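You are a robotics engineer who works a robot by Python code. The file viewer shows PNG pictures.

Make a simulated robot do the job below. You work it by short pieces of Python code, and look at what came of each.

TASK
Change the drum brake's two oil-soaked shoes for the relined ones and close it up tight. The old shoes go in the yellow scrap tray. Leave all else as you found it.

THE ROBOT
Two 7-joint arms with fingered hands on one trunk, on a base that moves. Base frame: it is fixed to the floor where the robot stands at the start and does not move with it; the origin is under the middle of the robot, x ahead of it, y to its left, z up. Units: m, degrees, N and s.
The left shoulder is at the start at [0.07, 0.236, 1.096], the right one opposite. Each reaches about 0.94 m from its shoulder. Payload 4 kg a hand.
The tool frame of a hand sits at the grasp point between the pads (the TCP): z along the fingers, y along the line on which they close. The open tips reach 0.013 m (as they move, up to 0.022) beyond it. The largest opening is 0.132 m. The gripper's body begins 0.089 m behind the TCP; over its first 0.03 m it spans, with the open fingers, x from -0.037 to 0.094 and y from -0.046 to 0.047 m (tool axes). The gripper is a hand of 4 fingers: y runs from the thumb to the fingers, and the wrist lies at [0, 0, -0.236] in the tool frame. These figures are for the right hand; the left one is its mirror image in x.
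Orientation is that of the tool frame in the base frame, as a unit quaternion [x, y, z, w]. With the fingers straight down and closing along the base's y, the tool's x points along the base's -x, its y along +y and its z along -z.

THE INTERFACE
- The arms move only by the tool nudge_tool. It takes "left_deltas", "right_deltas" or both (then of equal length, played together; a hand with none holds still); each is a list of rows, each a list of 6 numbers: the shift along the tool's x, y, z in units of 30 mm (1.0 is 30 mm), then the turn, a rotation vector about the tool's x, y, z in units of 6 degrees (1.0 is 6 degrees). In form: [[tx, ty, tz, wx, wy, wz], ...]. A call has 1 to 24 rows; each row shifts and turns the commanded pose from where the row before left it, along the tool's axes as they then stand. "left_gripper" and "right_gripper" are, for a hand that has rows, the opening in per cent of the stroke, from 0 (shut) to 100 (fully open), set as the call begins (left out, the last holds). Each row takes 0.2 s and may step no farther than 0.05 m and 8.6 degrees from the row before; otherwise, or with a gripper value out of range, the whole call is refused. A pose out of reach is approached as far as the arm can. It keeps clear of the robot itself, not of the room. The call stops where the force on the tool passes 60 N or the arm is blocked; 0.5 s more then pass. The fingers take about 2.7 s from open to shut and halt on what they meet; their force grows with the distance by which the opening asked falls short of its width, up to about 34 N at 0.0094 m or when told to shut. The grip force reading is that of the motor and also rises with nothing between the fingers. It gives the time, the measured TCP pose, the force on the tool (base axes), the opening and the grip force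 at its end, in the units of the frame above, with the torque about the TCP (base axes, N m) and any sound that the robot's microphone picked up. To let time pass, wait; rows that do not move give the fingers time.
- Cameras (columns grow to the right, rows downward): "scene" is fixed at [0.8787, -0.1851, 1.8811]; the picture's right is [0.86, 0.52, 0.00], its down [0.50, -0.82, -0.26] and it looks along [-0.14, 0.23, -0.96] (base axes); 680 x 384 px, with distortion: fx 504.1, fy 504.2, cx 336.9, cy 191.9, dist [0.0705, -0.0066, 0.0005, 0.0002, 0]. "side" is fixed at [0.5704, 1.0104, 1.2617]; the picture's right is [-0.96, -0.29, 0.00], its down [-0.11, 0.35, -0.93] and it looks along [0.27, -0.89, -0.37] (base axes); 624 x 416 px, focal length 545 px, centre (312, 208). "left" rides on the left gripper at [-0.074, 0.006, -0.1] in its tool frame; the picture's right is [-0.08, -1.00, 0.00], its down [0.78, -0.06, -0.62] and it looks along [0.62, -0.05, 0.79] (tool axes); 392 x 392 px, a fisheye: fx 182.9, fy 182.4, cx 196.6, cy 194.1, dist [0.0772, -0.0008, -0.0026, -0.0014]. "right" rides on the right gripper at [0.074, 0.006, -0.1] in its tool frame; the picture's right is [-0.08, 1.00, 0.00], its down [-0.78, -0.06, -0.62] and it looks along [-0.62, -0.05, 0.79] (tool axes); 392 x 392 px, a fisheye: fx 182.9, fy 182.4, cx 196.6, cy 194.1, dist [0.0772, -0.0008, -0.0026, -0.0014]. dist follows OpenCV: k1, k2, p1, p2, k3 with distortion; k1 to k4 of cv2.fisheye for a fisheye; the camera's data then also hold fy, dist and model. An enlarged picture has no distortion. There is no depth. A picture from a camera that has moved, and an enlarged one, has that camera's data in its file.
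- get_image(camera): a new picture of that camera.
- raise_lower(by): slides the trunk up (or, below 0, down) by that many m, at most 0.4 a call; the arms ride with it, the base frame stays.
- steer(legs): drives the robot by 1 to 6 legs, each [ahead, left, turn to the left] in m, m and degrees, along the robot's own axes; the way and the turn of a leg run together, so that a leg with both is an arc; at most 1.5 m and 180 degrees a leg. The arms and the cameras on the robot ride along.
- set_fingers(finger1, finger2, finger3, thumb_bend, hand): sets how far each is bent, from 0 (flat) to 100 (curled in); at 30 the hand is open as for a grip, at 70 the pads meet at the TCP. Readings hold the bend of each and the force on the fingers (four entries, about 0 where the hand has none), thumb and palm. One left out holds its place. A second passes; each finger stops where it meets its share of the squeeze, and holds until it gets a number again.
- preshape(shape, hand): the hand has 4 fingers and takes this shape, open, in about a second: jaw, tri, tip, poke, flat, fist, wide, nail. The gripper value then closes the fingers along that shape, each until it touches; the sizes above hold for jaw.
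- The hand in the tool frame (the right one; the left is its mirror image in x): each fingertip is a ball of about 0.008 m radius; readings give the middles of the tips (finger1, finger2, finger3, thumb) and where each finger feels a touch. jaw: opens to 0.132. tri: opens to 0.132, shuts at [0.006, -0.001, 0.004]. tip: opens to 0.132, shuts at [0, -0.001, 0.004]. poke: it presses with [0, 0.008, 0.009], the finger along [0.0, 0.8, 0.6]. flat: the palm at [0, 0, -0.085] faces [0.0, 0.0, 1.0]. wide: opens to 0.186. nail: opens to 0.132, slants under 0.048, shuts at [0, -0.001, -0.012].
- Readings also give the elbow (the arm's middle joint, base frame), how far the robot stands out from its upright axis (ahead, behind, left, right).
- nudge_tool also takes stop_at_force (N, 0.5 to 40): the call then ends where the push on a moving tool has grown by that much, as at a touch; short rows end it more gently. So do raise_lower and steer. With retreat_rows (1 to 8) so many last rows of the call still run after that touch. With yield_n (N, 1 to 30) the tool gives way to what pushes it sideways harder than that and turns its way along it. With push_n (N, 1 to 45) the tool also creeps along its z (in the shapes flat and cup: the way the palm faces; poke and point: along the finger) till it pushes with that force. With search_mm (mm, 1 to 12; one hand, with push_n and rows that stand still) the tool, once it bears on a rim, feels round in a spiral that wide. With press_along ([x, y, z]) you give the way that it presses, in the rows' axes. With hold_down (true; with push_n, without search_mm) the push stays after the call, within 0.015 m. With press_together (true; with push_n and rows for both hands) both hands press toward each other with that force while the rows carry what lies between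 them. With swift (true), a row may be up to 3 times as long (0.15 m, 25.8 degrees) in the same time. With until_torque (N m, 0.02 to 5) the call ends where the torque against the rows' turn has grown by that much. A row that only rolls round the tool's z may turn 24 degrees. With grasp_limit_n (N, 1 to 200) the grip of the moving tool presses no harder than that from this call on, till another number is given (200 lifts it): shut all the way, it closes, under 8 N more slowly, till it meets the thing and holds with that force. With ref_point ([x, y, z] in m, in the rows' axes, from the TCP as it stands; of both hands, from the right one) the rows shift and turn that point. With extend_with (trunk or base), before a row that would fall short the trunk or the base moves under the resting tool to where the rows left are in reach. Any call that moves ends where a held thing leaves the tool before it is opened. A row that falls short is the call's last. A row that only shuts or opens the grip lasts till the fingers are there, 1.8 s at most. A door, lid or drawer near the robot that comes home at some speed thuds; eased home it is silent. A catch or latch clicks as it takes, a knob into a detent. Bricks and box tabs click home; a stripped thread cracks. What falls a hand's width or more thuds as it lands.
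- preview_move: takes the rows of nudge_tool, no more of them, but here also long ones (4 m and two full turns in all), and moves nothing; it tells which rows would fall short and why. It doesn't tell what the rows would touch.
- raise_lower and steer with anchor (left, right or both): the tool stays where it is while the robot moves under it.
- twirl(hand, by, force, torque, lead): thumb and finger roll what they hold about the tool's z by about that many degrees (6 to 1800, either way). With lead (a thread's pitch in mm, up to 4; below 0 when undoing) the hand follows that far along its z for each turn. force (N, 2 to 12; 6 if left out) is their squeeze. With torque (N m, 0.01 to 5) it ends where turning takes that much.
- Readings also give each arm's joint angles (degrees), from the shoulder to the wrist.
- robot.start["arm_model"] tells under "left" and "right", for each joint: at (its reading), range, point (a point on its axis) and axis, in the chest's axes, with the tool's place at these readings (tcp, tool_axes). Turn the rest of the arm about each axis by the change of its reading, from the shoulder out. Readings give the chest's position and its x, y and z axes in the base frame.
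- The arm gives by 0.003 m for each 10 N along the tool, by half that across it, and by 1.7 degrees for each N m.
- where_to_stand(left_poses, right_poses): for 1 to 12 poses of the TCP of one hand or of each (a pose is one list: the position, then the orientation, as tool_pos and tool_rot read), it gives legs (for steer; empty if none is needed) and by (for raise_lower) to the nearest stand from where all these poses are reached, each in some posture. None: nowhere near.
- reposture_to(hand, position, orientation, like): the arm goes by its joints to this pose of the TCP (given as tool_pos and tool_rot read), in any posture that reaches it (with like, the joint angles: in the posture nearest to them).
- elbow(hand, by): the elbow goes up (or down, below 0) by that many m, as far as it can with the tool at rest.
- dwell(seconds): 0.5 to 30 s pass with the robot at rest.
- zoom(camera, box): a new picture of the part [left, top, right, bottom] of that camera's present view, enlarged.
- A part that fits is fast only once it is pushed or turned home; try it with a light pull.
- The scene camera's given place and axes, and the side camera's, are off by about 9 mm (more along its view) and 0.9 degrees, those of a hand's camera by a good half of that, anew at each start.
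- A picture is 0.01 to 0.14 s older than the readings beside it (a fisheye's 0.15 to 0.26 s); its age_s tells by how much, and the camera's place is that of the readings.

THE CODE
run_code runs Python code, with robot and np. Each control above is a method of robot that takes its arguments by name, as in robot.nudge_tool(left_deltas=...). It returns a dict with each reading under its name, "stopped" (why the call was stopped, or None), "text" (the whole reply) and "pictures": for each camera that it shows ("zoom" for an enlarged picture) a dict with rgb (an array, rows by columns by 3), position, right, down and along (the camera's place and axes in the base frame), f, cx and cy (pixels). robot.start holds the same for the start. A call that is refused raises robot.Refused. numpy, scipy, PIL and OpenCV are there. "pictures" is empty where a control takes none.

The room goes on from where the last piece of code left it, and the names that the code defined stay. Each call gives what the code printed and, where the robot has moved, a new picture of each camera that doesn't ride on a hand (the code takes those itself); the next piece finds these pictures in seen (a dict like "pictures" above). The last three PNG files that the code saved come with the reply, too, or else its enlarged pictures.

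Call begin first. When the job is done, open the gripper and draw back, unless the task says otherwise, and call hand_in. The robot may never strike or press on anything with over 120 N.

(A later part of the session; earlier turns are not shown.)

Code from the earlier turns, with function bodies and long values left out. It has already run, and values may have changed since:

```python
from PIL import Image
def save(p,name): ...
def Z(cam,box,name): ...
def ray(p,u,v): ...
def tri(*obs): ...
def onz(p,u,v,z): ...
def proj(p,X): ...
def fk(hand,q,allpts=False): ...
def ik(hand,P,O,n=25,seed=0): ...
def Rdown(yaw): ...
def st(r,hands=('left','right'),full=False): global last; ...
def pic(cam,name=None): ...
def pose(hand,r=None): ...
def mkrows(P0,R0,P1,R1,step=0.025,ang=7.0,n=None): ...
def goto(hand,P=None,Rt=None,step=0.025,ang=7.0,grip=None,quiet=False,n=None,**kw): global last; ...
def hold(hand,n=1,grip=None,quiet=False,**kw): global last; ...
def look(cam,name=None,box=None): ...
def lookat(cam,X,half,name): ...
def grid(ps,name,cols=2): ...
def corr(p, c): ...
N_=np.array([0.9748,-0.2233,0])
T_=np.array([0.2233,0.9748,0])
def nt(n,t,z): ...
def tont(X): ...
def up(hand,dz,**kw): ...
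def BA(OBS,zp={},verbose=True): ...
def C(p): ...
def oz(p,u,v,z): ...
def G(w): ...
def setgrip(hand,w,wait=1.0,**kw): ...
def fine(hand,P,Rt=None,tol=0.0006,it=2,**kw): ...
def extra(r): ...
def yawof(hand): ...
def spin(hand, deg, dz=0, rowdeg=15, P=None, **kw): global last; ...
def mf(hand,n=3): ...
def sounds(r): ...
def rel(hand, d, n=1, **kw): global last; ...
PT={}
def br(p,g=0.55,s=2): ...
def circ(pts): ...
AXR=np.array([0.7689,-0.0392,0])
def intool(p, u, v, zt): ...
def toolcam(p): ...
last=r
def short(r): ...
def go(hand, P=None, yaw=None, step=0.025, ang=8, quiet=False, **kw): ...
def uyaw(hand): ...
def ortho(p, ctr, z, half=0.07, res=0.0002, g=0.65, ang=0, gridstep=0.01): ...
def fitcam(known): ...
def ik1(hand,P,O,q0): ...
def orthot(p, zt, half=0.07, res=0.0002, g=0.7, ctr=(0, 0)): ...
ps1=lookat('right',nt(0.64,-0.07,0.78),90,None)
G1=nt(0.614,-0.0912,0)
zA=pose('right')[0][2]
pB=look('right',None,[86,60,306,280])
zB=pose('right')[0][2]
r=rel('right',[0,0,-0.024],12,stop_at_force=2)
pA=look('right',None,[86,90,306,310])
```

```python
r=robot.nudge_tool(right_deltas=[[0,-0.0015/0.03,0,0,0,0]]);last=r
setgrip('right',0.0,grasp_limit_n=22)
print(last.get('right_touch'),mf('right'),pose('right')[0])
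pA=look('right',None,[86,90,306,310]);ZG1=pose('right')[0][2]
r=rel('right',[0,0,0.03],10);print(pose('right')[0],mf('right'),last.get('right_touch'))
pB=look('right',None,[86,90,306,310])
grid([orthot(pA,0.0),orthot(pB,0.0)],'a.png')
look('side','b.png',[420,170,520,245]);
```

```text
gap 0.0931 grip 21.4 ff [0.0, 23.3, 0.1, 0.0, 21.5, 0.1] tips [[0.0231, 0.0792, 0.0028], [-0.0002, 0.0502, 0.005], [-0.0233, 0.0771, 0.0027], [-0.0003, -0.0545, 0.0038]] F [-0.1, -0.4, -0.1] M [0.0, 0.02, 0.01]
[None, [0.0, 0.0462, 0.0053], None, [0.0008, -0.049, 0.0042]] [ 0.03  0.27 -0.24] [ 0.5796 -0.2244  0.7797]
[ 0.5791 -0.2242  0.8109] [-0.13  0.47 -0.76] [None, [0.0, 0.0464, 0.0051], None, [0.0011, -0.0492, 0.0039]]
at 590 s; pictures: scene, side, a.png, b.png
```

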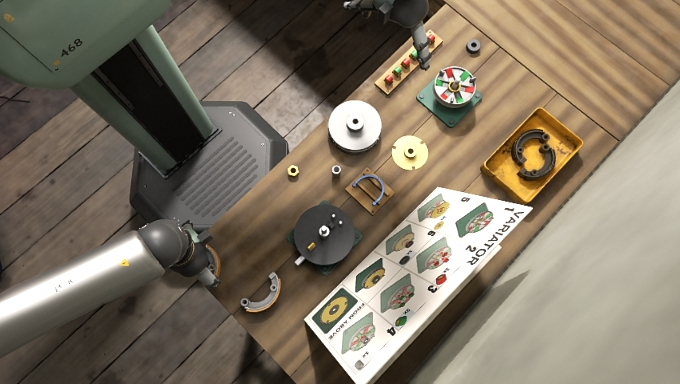

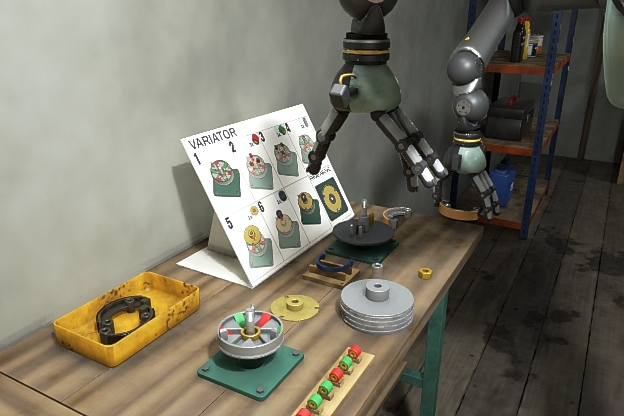

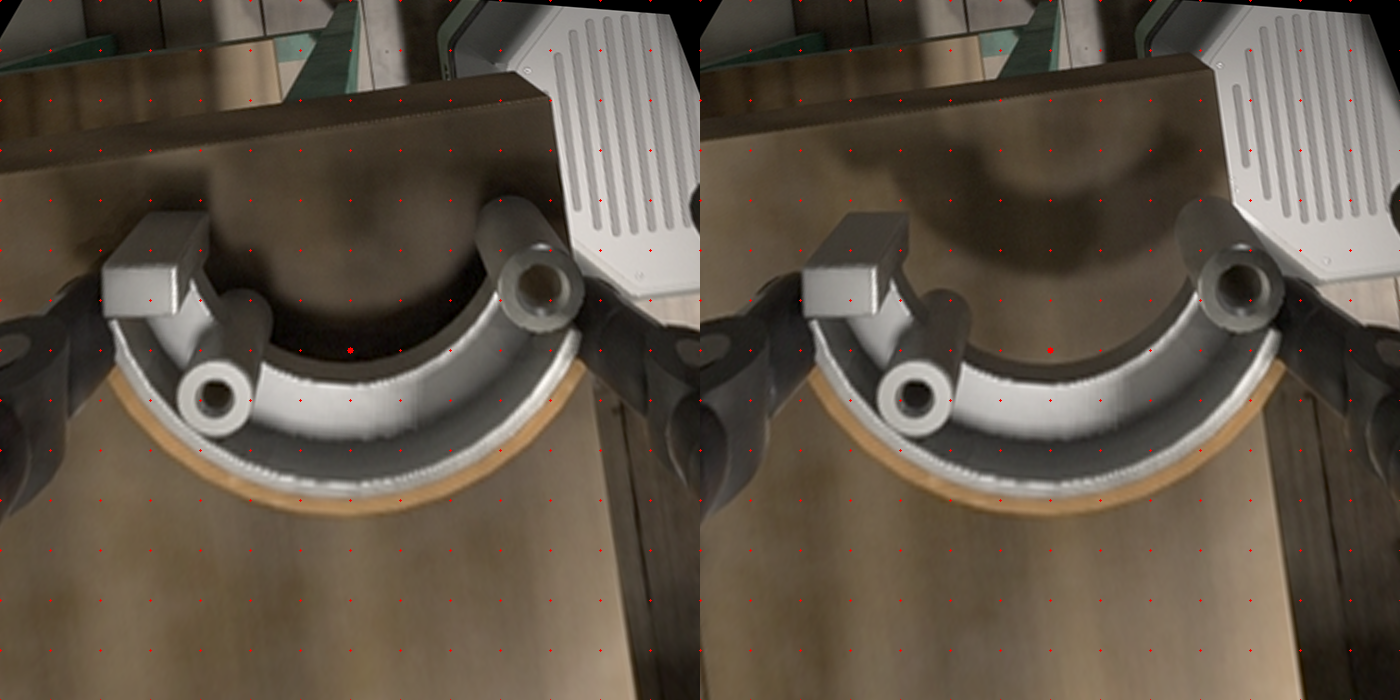

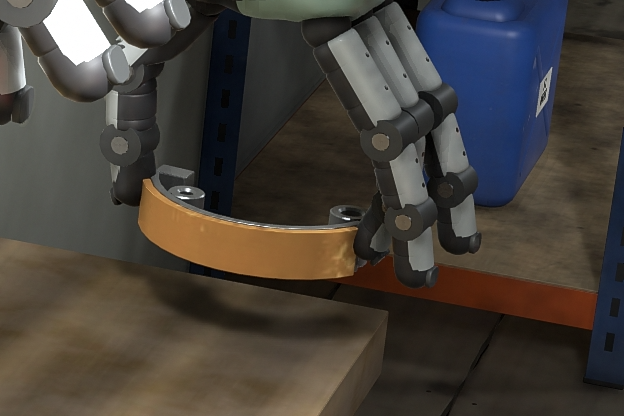

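```python
def tcp_for(pt,ptool,yaw,z):
    X=np.array(pt,float)-Rdown(yaw).apply([ptool[0],ptool[1],0]);X[2]=z;return X
PIV=np.array([0.0115,0.0379])
YW=-10.4
up('right',0.11,step=0.015,quiet=True)
go('right',tcp_for(PT['pinF'],PIV,YW,0.93),YW,step=0.015,ang=6)
fine('right',tcp_for(PT['pinF'],PIV,YW,0.87),YW,step=0.01)
r=goto('right',tcp_for(PT['pinF'],PIV,YW,0.852),YW,step=0.003,stop_at_force=2)
hold('right',2,quiet=True)
pA=look('right',None,[170,100,290,220]);Image.fromarray(br(pA,0.7)).save('a.png')
pB=look('right',None,[86,80,306,300]);zA=pose('right')[0][2]
grid([orthot(pB,-0.001),orthot(pB,zA-0.8235)],'c.png')
sd1=look('side',None,[330,185,400,245]);Image.fromarray(br(sd1,0.7,1.3)).save('b.png')
```

```text
right at [ 0.7933 -0.0421  0.9269] nt [0.7827 0.1361 0.9269] yaw -10.4 F [0.4, 0.5, -0.6] stopped None
t 598.9 stopped: None
  right pos [0.7904, -0.0424, 0.87] yaw -10.4 z [-0.006  0.003 -1.   ] F [-0.4, -0.3, -0.9] M [0.02, 0.02, -0.03] gap 0.0931 grip 22.4
   right_touch [None, [-0.0007, 0.0466, 0.0047], None, [0.0001, -0.0498, 0.0046]]
   right joints allow a turn about the tool's z of [110.0, -270.0]
t 600.8 stopped: None
  right pos [0.7929, -0.0422, 0.8519] yaw -10.4 z [ 0.006 -0.001 -1.   ] F [0.2, 0.7, -1.0] M [0.01, -0.02, -0.03] gap 0.0931 grip 21.9
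   right_touch [None, [-0.0002, 0.046, 0.005], None, [0.0007, -0.0492, 0.0032]]
   right joints allow a turn about the tool's z of [110.0, -260.0]
at 601 s; pictures: scene, side, a.png, c.png, b.png
```

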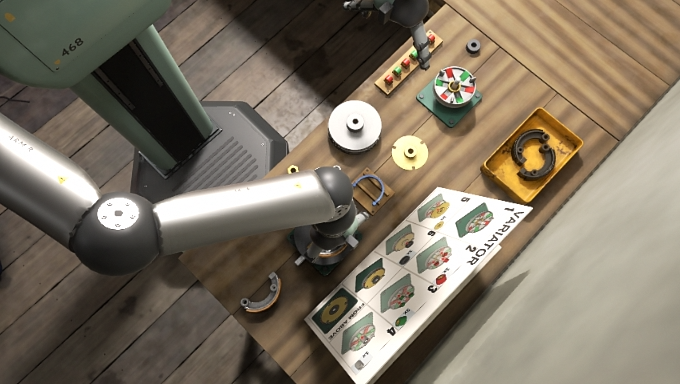

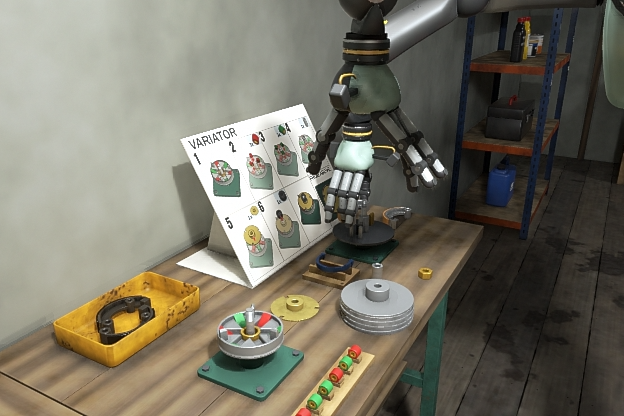

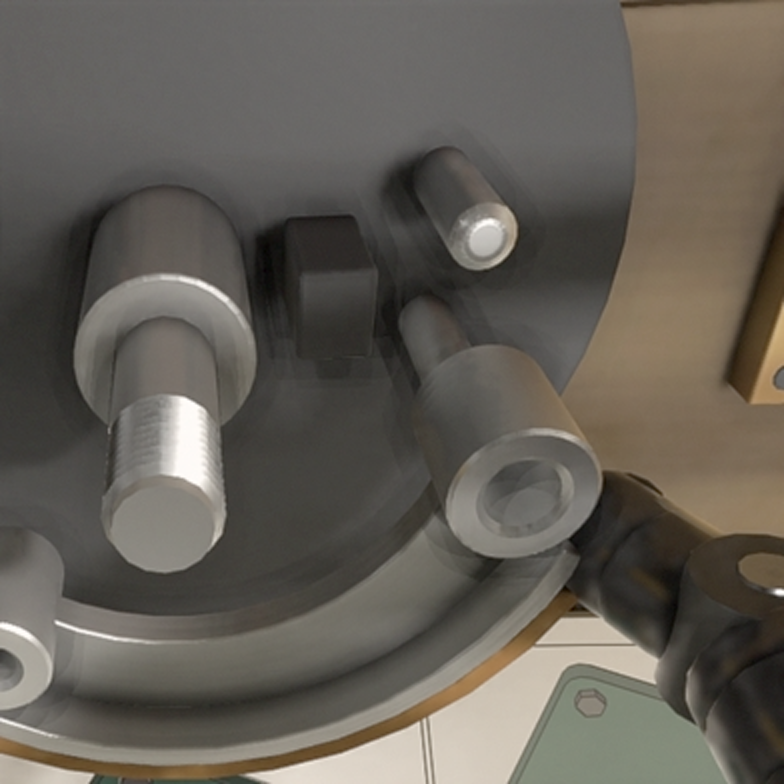

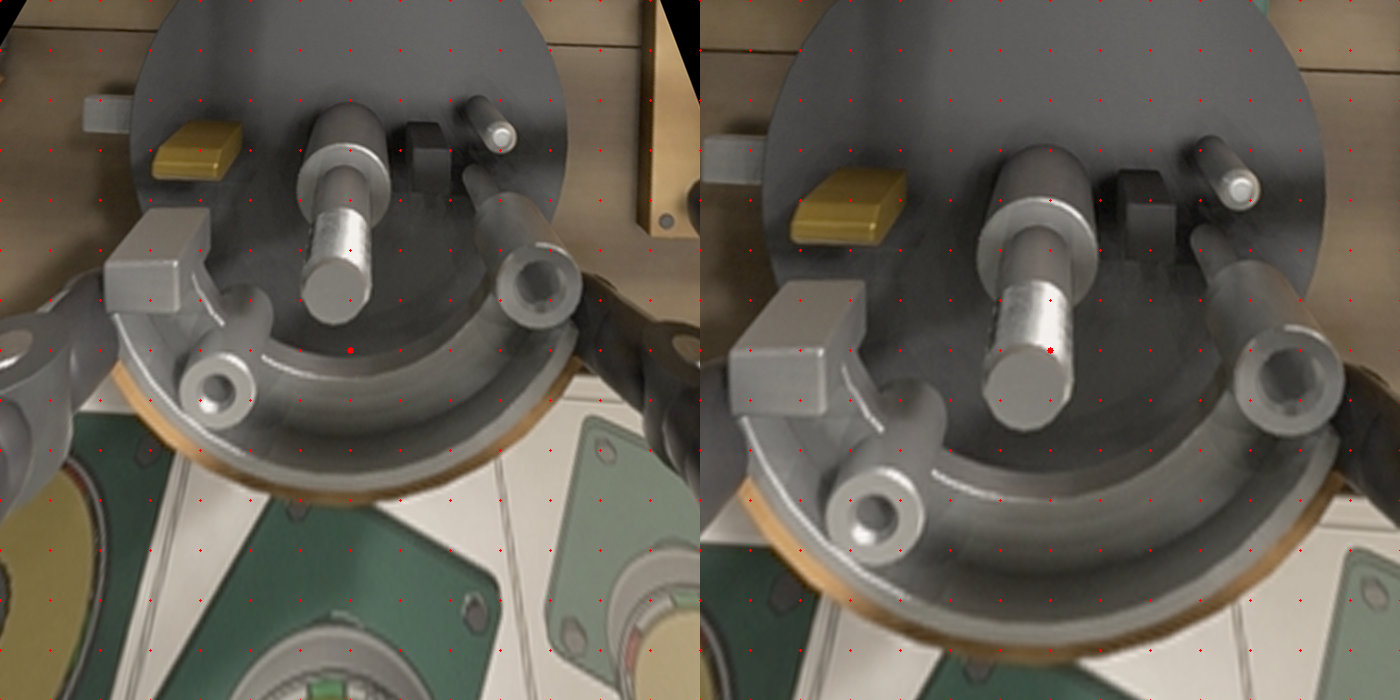

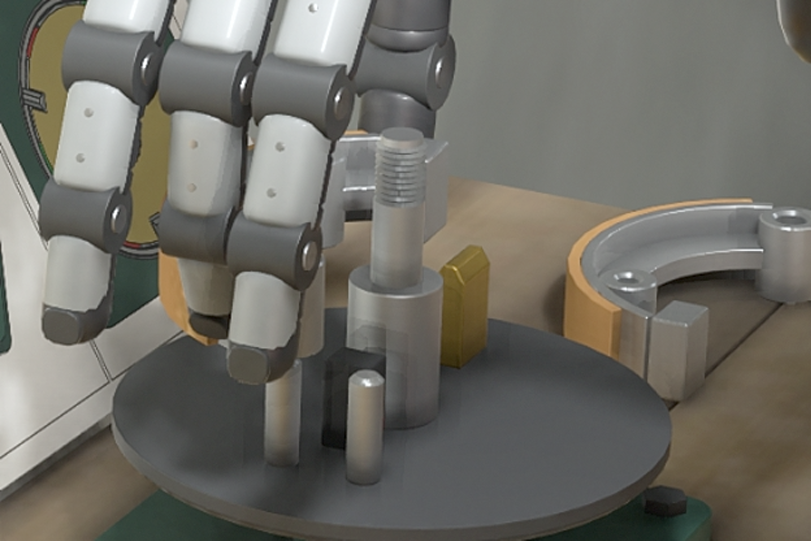

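```python
def stepdown(hand,dz,n,lat=(0,0),stop=3.0):
    r=rel(hand,lat[0]*N_+lat[1]*T_+[0,0,dz],n,stop_at_force=stop)
    F=mf(hand,4);M=np.array(last[hand+'_moment'])
    print('nt',tont(pose(hand)[0]),'F nt',tont(F).round(2),'M',tont(M).round(2),'stopped' if r['stopped'] else '',sounds(r))
    return r,F
r,F=stepdown('right',-0.004,4,(0.001,0))
sd1=look('side',None,[340,205,380,240]);i1=br(sd1,0.7,1)
r,F=stepdown('right',-0.003,4)
sd1=look('side',None,[340,205,380,240]);i2=br(sd1,0.7,1)
grid([i1,i2],'b.png')
pA=look('right',None,[170,100,290,220]);Image.fromarray(br(pA,0.7)).save('a.png')
```

```text
nt [0.7826 0.1347 0.8486] F nt [-0.32  0.14 -0.8 ] M [ 0.   -0.01  0.02]  []
nt [0.7824 0.1359 0.8453] F nt [-0.13  0.04 -0.75] M [-0.03 -0.01  0.01]  []
at 605 s; pictures: scene, side, b.png, a.png
```

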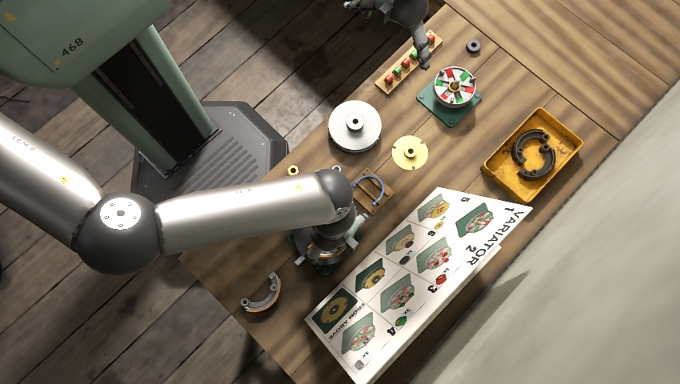

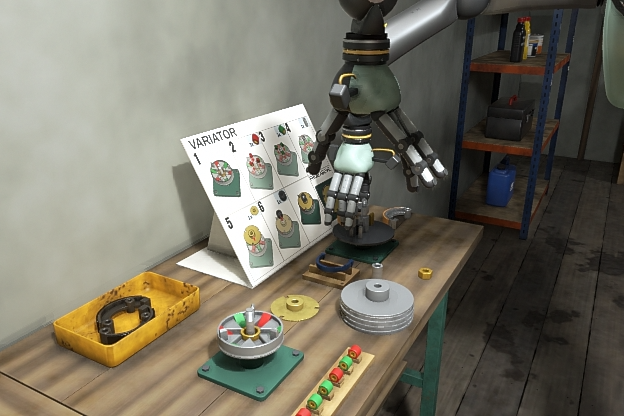

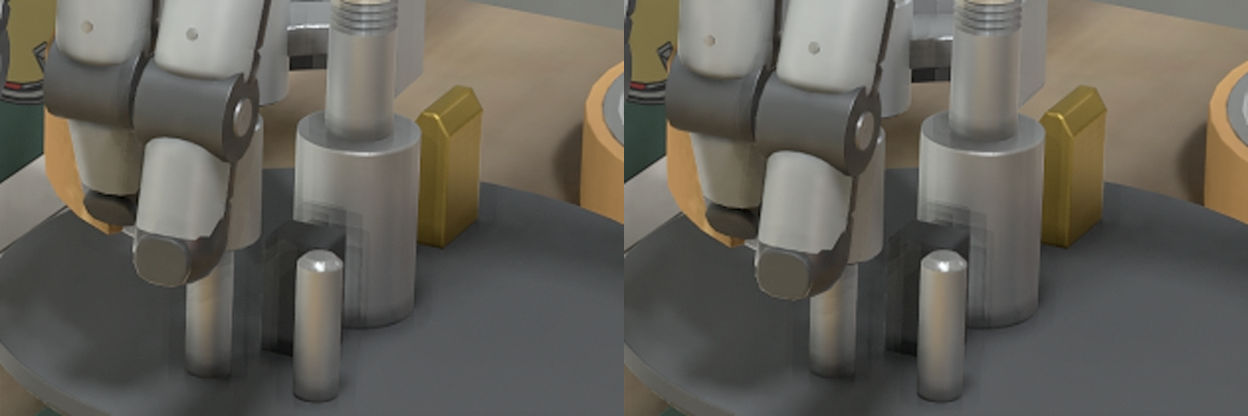

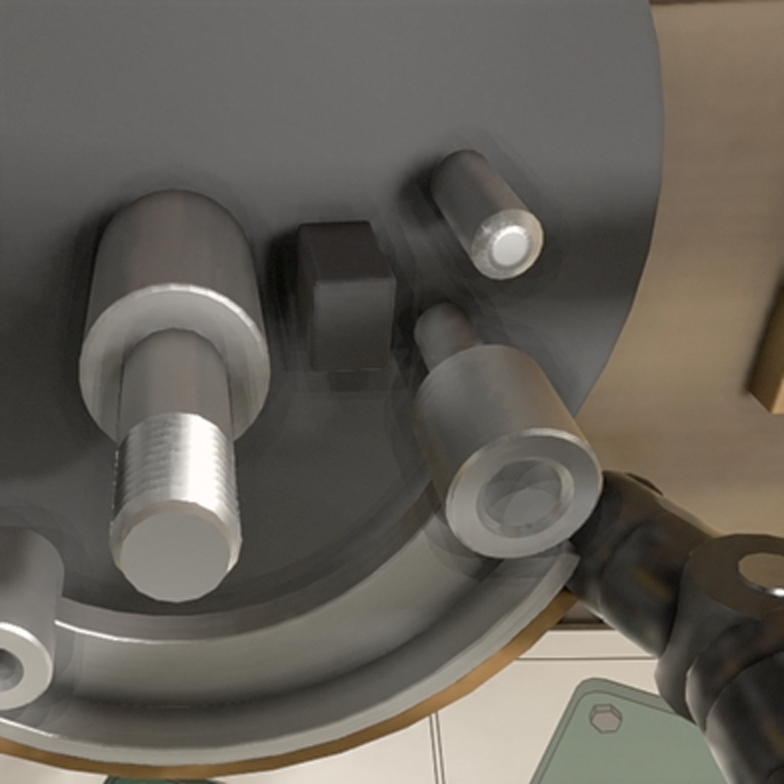

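```python
def insert(hand,zend,W,stepz=0.003,maxn=12,fz=2.0):
    lat=np.zeros(2)
    for i in range(maxn):
        r,F=stepdown(hand,-stepz,4,lat,stop=3.0)
        Fn=tont(F)[:2]; lat=np.clip(Fn/6000.,-0.0006,0.0006)*(np.abs(Fn)>0.6)
        if r['stopped'] or F[2]+W>fz or pose(hand)[0][2]<zend: break
insert('right',0.819,0.7)
Image.fromarray(br(look('side',None,[330,190,400,250]),0.7,1.3)).save('b.png')
pA=look('right',None,[86,80,306,300]);Image.fromarray(br(pA,0.7)).save('a.png')
```

```text
nt [0.782  0.1364 0.8427] F nt [-0.24 -0.36 -0.9 ] M [-0.01 -0.    0.  ]  []
nt [0.782  0.1364 0.84  ] F nt [ 0.47 -2.66 -0.41] M [0.01 0.01 0.02]  []
nt [0.7812 0.1368 0.8354] F nt [-0.   -0.16 -1.04] M [ 0.   -0.02  0.  ]  []
nt [0.7805 0.1355 0.833 ] F nt [ 0.64  0.84 -0.53] M [ 0.04  0.02 -0.09]  []
nt [0.7817 0.1353 0.8315] F nt [ 0.37  0.81 -0.67] M [ 0.01  0.   -0.03]  []
nt [0.7826 0.1347 0.8273] F nt [ 0.31  0.67 -0.72] M [ 0.01  0.02 -0.04]  []
nt [0.7819 0.1351 0.8233] F nt [-0.33  0.44 -0.55] M [ 0.02 -0.02  0.03]  []
nt [0.7815 0.1362 0.8218] F nt [0.17 0.33 0.86] M [ 0.09  0.01 -0.03]  []
nt [0.7818 0.1362 0.8218] F nt [-0.44 -0.47  1.  ] M [ 0.09  0.02 -0.03] stopped []
at 624 s; pictures: scene, side, b.png, a.png
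```

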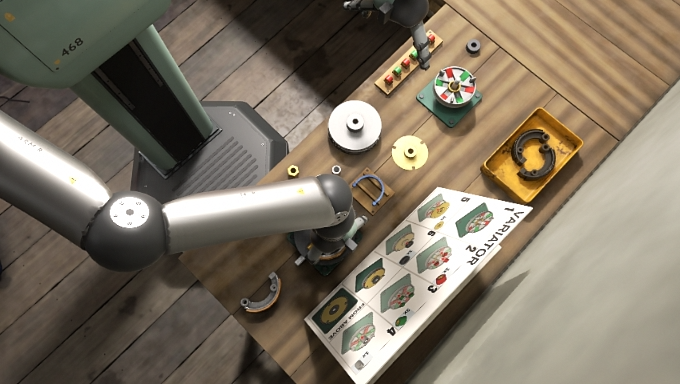

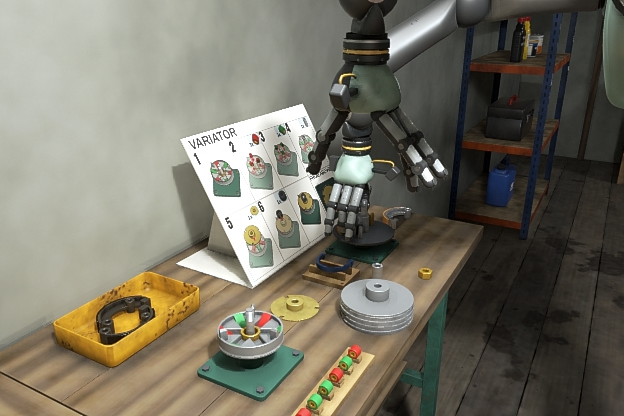

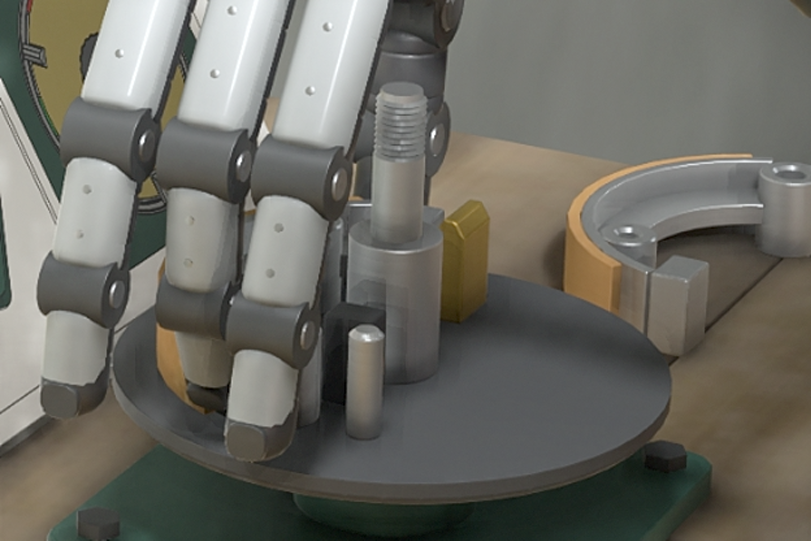

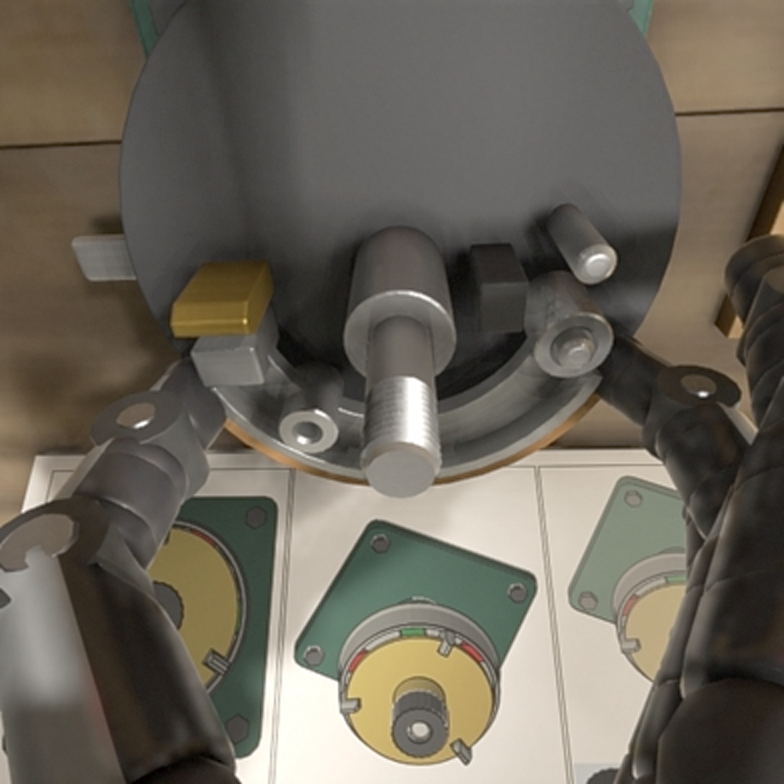

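```python
for i in range(5):
    r=robot.nudge_tool(right_deltas=[[0,0,0,0,0,0.5/6]]*2,ref_point=[0.0115,0.0379,0.0],stop_at_force=2.5);last=r
    F=mf('right',4);print(round(yawof('right'),1),tont(pose('right')[0]),tont(F).round(2),last['right_moment'],r['stopped'])
    if r['stopped'] or tont(F)[0]>1.0: break
Image.fromarray(br(look('side',None,[340,195,390,235]),0.7,1.3)).save('b.png')
pA=look('right',None,[86,80,306,300]);Image.fromarray(br(pA,0.7)).save('a.png')
```

```text
-11.3 [0.7814 0.1346 0.8227] [-0.69  1.17 -0.12] [0.01, 0.01, 0.02] None
-12.5 [0.7805 0.1354 0.8232] [-0.08  0.04 -0.31] [0.03, -0.04, -0.02] None
-13.2 [0.7804 0.1351 0.8233] [ 0.98  0.44 -0.31] [0.1, -0.02, 0.11] None
-13.6 [0.7804 0.135  0.8233] [ 3.15  1.93 -0.4 ] [0.07, -0.05, 0.38] None
at 630 s; pictures: scene, side, b.png, a.png
```

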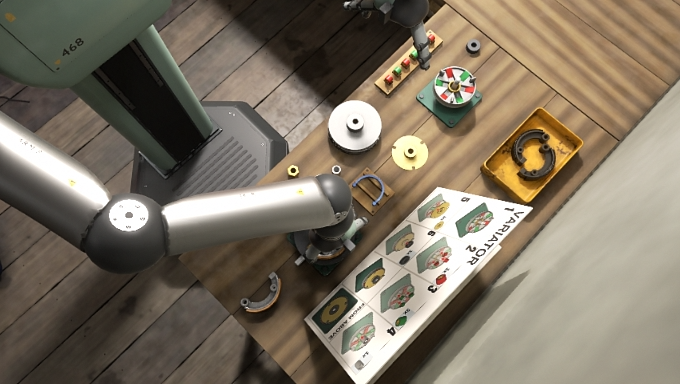

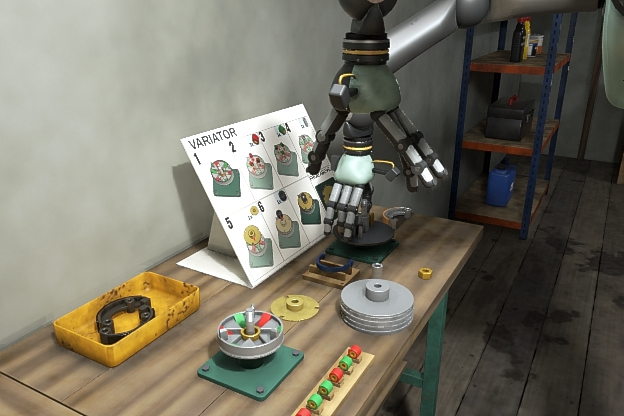

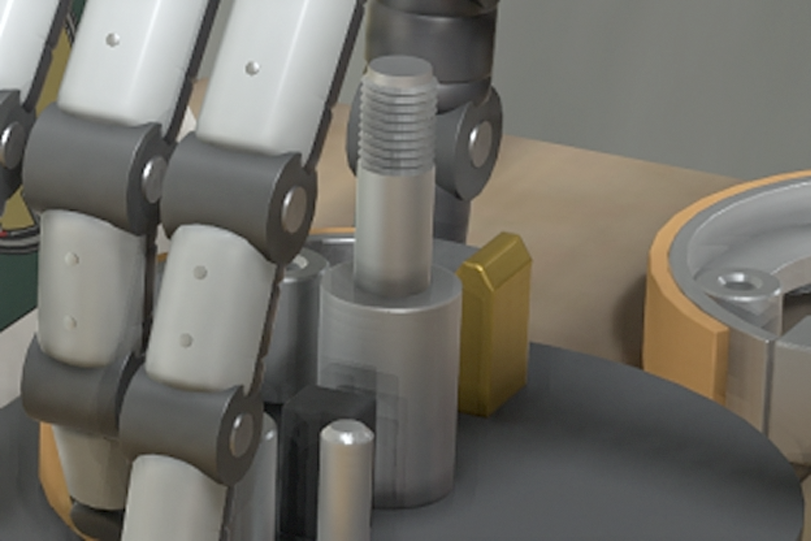

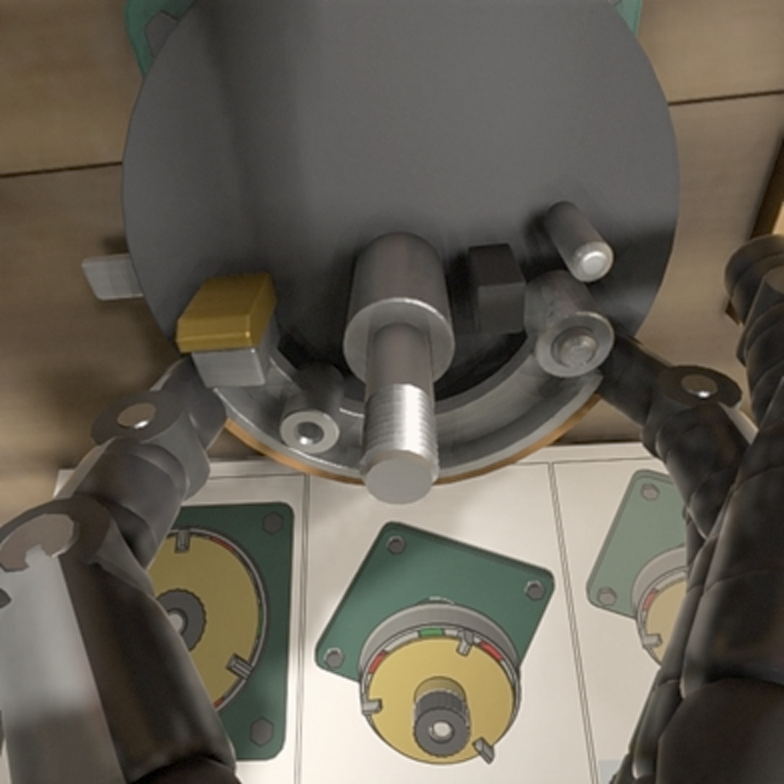

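```python
r=robot.nudge_tool(right_deltas=[[0,0,0,0,0,-0.5/6]]*2,ref_point=[0.0115,0.0379,0.0]);last=r
print(tont(mf('right')),last['right_moment'])
setgrip('right',0.110)
r=rel('right',[0,0,0.03],8,stop_at_force=2);print(r['stopped'])
go('right',AXR+[0,0,0.91],-13)
hold('right',2,quiet=True)
pA=lookat('right',AXR+[0,0,.82],60,None);Image.fromarray(ortho(pA,AXR,0.820)).save('a.png')
Image.fromarray(br(look('side',None,[335,192,395,240]),0.7,1.3)).save('b.png')
c2=(PT['S2piv']+PT['S2heel'])/2;print(tont(c2))
go('right',AXR+[0,0,0.95],-13,quiet=True)
go('right',np.array([c2[0],c2[1],0.95]),167.1,quiet=True)
fine('right',np.array([c2[0],c2[1],0.86])+0.011*N_,167.1)
hold('right',2,quiet=True)
pA=look('right',None,[86,30,306,250]);zA=pose('right')[0][2]
Image.fromarray(orthot(pA,zA-0.7805)).save('c.png')
```

```text
[ 1.4635  1.1355 -0.3   ] [0.02, -0.01, 0.14]
gap 0.1115 grip 0.0 ff [0.0, 0.0, 0.1, 0.0, 0.0, 0.0] tips [[0.0229, 0.1028, -0.0116], [0.0005, 0.0631, 0.0064], [-0.023, 0.1012, -0.0108], [0.0005, -0.0648, 0.004]] F [0.6, -1.3, 0.8] M [-0.01, 0.0, 0.0]
None
right at [ 0.7701 -0.0381  0.9113] nt [0.7592 0.1348 0.9113] yaw -13.3 F [-0.5, -0.4, 0.7] stopped None
[ 0.7396 -0.0459  0.7795]
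t 646.9 stopped: None
  right pos [0.7219, -0.2132, 0.8607] yaw 167.1 z [-0.002 -0.002 -1.   ] F [0.7, 0.1, 1.0] M [0.02, -0.03, -0.04] gap 0.1115 grip 0.2
   right joints allow a turn about the tool's z of [290.0, -70.0]
at 648 s; pictures: scene, side, a.png, b.png, c.png
```

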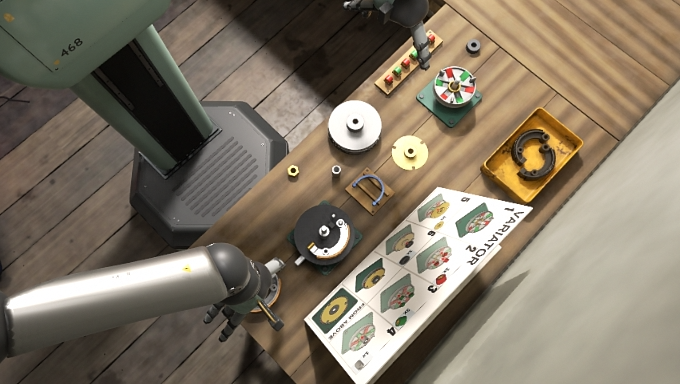

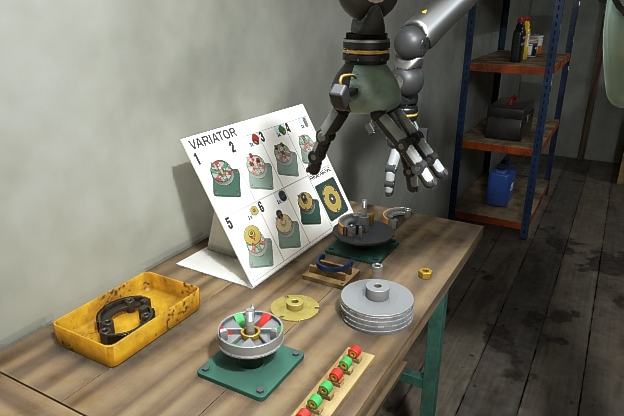

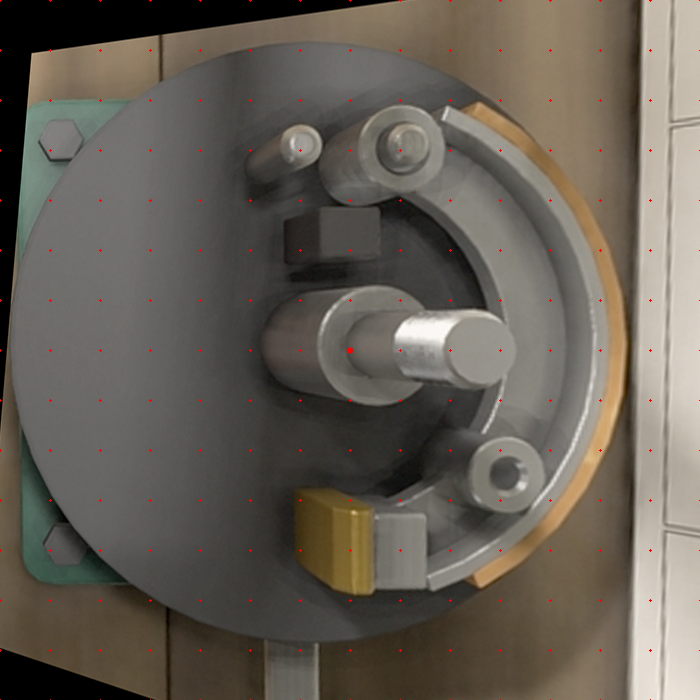

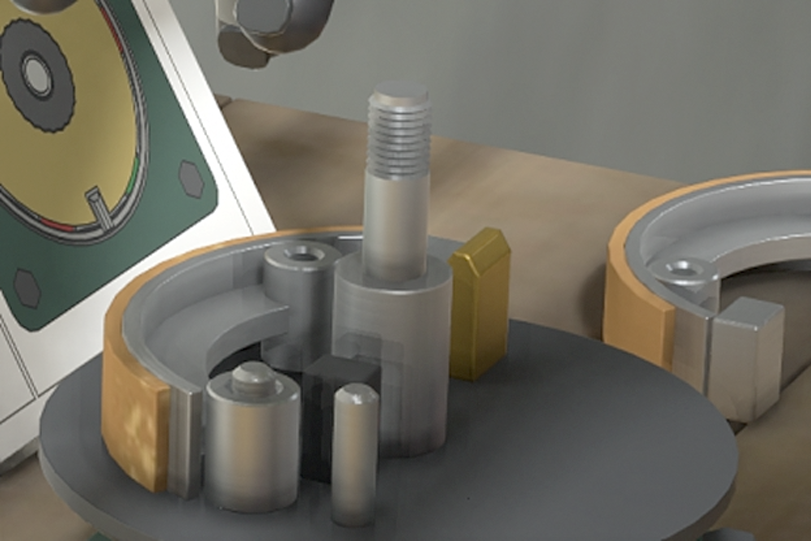

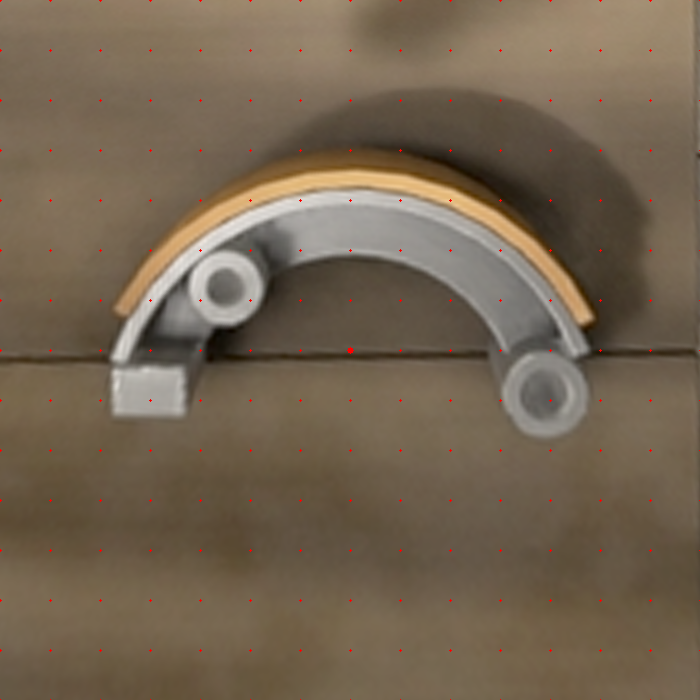

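```python
setgrip('right',0.106)
P0=pose('right')[0]; G2=P0+0.003*N_-0.0015*T_; G2[2]=0
r=goto('right',G2+[0,0,0.805],167.1,step=0.005,stop_at_force=2)
hold('right',2,quiet=True)
pB=look('right',None,[86,60,306,280]);zB=pose('right')[0][2]
Image.fromarray(orthot(pB,zB-0.7805)).save('a.png')
```

```text
gap 0.1062 grip 0.0 ff [0.0, 0.1, 0.0, 0.0, 0.0, 0.1] tips [[0.0229, 0.1026, -0.012], [0.0006, 0.0604, 0.0058], [-0.0238, 0.0986, -0.008], [0.0002, -0.0634, 0.0038]] F [-0.1, 0.1, 0.3] M [0.0, -0.02, 0.02]
t 652.6 stopped: None
  right pos [0.7269, -0.2144, 0.8064] yaw 167.0 z [ 0.004  0.004 -1.   ] F [-0.5, -0.1, 0.8] M [0.01, -0.01, 0.0] gap 0.1063 grip 0.1
   right joints allow a turn about the tool's z of [300.0, -70.0]
at 653 s; pictures: scene, side, a.png
```

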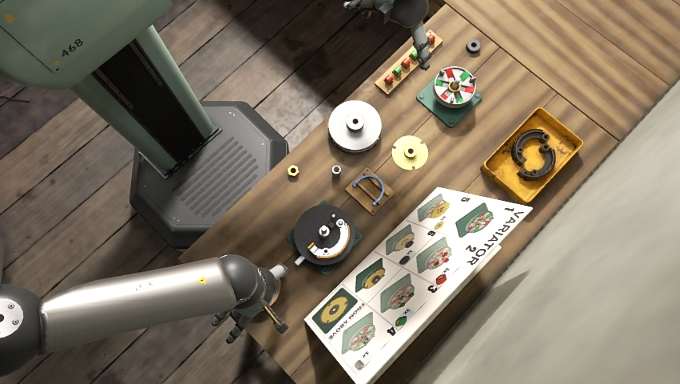

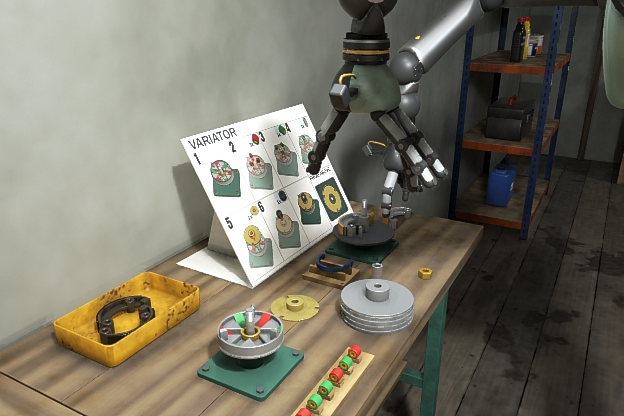

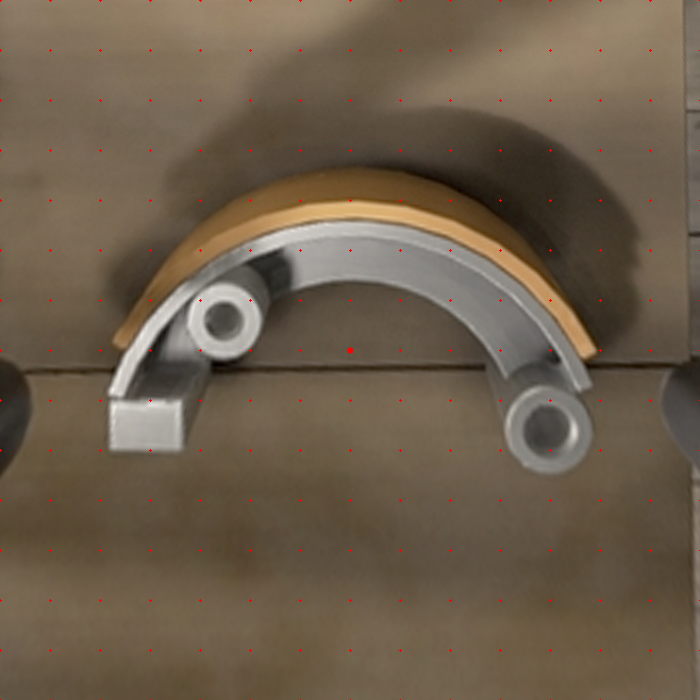

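```python
r=rel('right',-0.0035*N_-0.0015*T_,1)
r=rel('right',[0,0,-0.0255],13,stop_at_force=2);print(pose('right')[0],r['stopped'])
hold('right',2,quiet=True)
pA=look('right',None,[86,90,306,310])
Image.fromarray(orthot(pA,-0.001)).save('a.png')
```

```text
[ 0.7218 -0.2151  0.7792] None
at 657 s; pictures: scene, side, a.png
```

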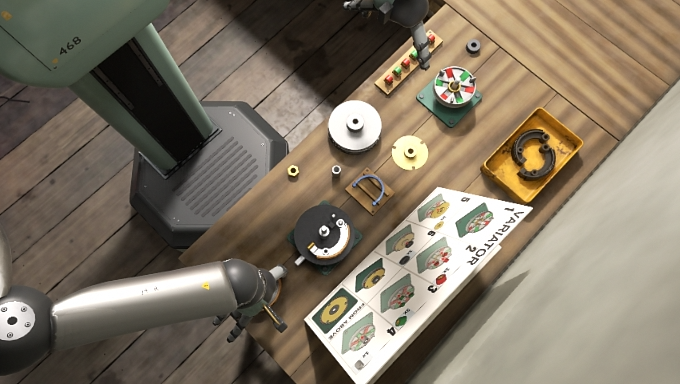

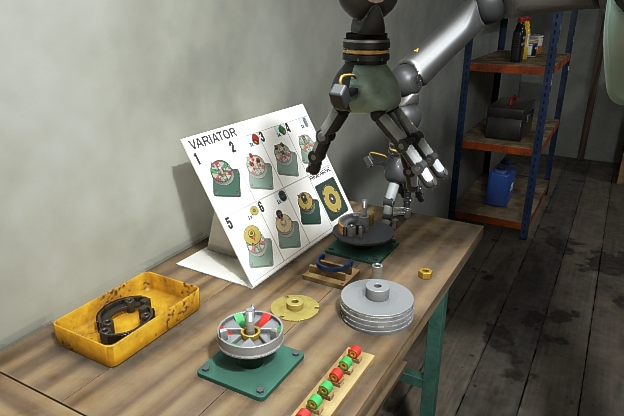

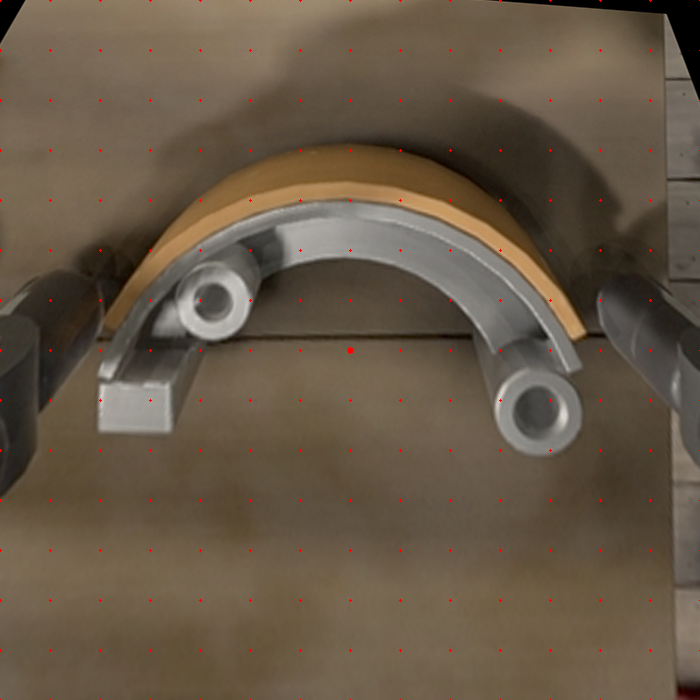

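```python
r=rel('right',-0.0015*N_+[0,0,0.0005],1)
setgrip('right',0.0,grasp_limit_n=22)
print(last.get('right_touch'),mf('right'),pose('right')[0])
pA=look('right',None,[86,90,306,310]);ZG2=pose('right')[0][2]
r=rel('right',[0,0,0.03],10,stop_at_force=4);print(pose('right')[0],r['stopped'],mf('right'),last.get('right_touch'))
pB=look('right',None,[86,90,306,310])
grid([orthot(pA,-0.001),orthot(pB,-0.001)],'a.png')
```

```text
gap 0.0928 grip 22.2 ff [0.0, 23.2, 0.0, 0.0, 21.6, 0.0] tips [[0.0225, 0.0778, 0.0025], [-0.0004, 0.05, 0.0049], [-0.023, 0.0784, 0.0039], [-0.0002, -0.0554, 0.0039]] F [-0.3, 0.3, 0.0] M [-0.04, 0.05, 0.0]
[None, [-0.0002, 0.0465, 0.0055], None, [-0.0006, -0.049, 0.0042]] [-0.29  0.28  0.27] [ 0.7216 -0.2146  0.7786]
[ 0.7211 -0.2146  0.81  ] None [ 0.17 -0.01 -0.79] [None, [0.0, 0.0462, 0.0051], None, [-0.001, -0.0491, 0.0042]]
at 664 s; pictures: scene, side, a.png
```

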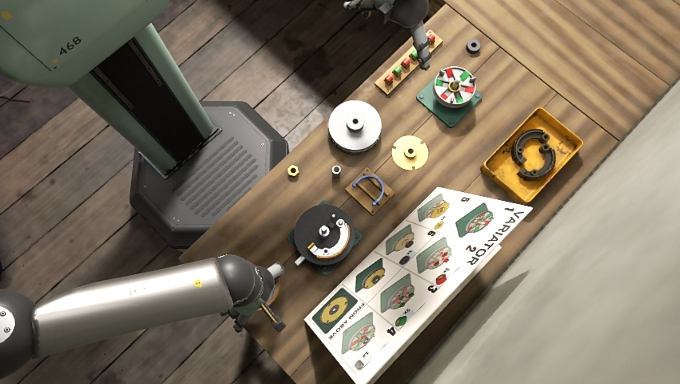

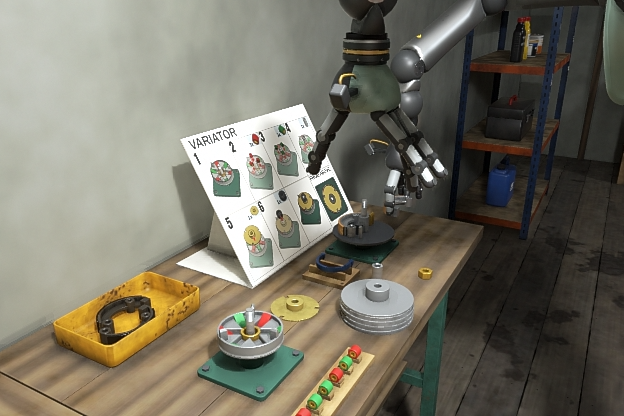

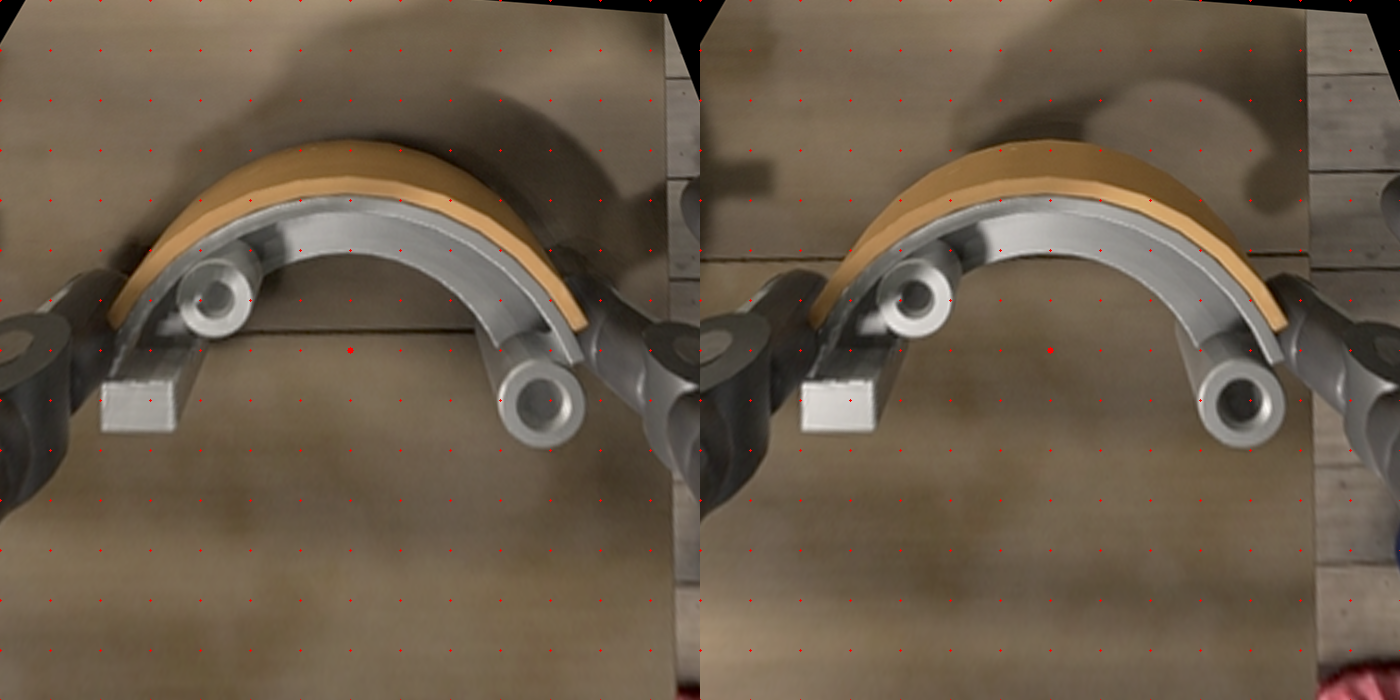

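```python
PIV=np.array([-0.0112,0.0379]);YW=-16
up('right',0.12,step=0.015,quiet=True)
go('right',tcp_for(PT['pinN'],PIV,YW,0.93),YW,step=0.015,ang=6)
fine('right',tcp_for(PT['pinN'],PIV,YW,0.87),YW,step=0.01)
r=goto('right',tcp_for(PT['pinN'],PIV,YW,0.849),YW,step=0.003,stop_at_force=2)
hold('right',2,quiet=True)
pA=look('right',None,[170,120,290,240]);Image.fromarray(br(pA,0.7)).save('a.png')
pB=look('right',None,[86,80,306,300]);zA=pose('right')[0][2]
grid([orthot(pB,-0.002),orthot(pB,zA-0.8235)],'c.png')
sd1=look('side',None,[345,200,395,240]);Image.fromarray(br(sd1,0.7,1.3)).save('b.png')
```

```text
right at [ 0.7443 -0.0301  0.9303] nt [0.7323 0.1369 0.9303] yaw -15.9 F [0.5, 0.3, -1.1] stopped None
t 676.2 stopped: None
  right pos [0.7465, -0.032, 0.8697] yaw -16.2 z [-0.002 -0.002 -1.   ] F [-0.3, -0.8, -1.5] M [-0.02, -0.01, -0.01] gap 0.0927 grip 21.6
   right_touch [None, [0.0003, 0.0457, 0.0042], None, [0.0005, -0.0497, 0.0032]]
   right joints allow a turn about the tool's z of [90.0, -280.0]
t 678.1 stopped: None
  right pos [0.7442, -0.0298, 0.8493] yaw -15.7 z [ 0.003  0.004 -1.   ] F [0.1, -0.1, -0.7] M [0.01, 0.0, 0.02] gap 0.0927 grip 21.6
   right_touch [None, [0.0008, 0.0464, 0.0048], None, [-0.0007, -0.0487, 0.0041]]
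   right joints allow a turn about the tool's z of [90.0, -280.0]
at 679 s; pictures: scene, side, a.png, c.png, b.png
```

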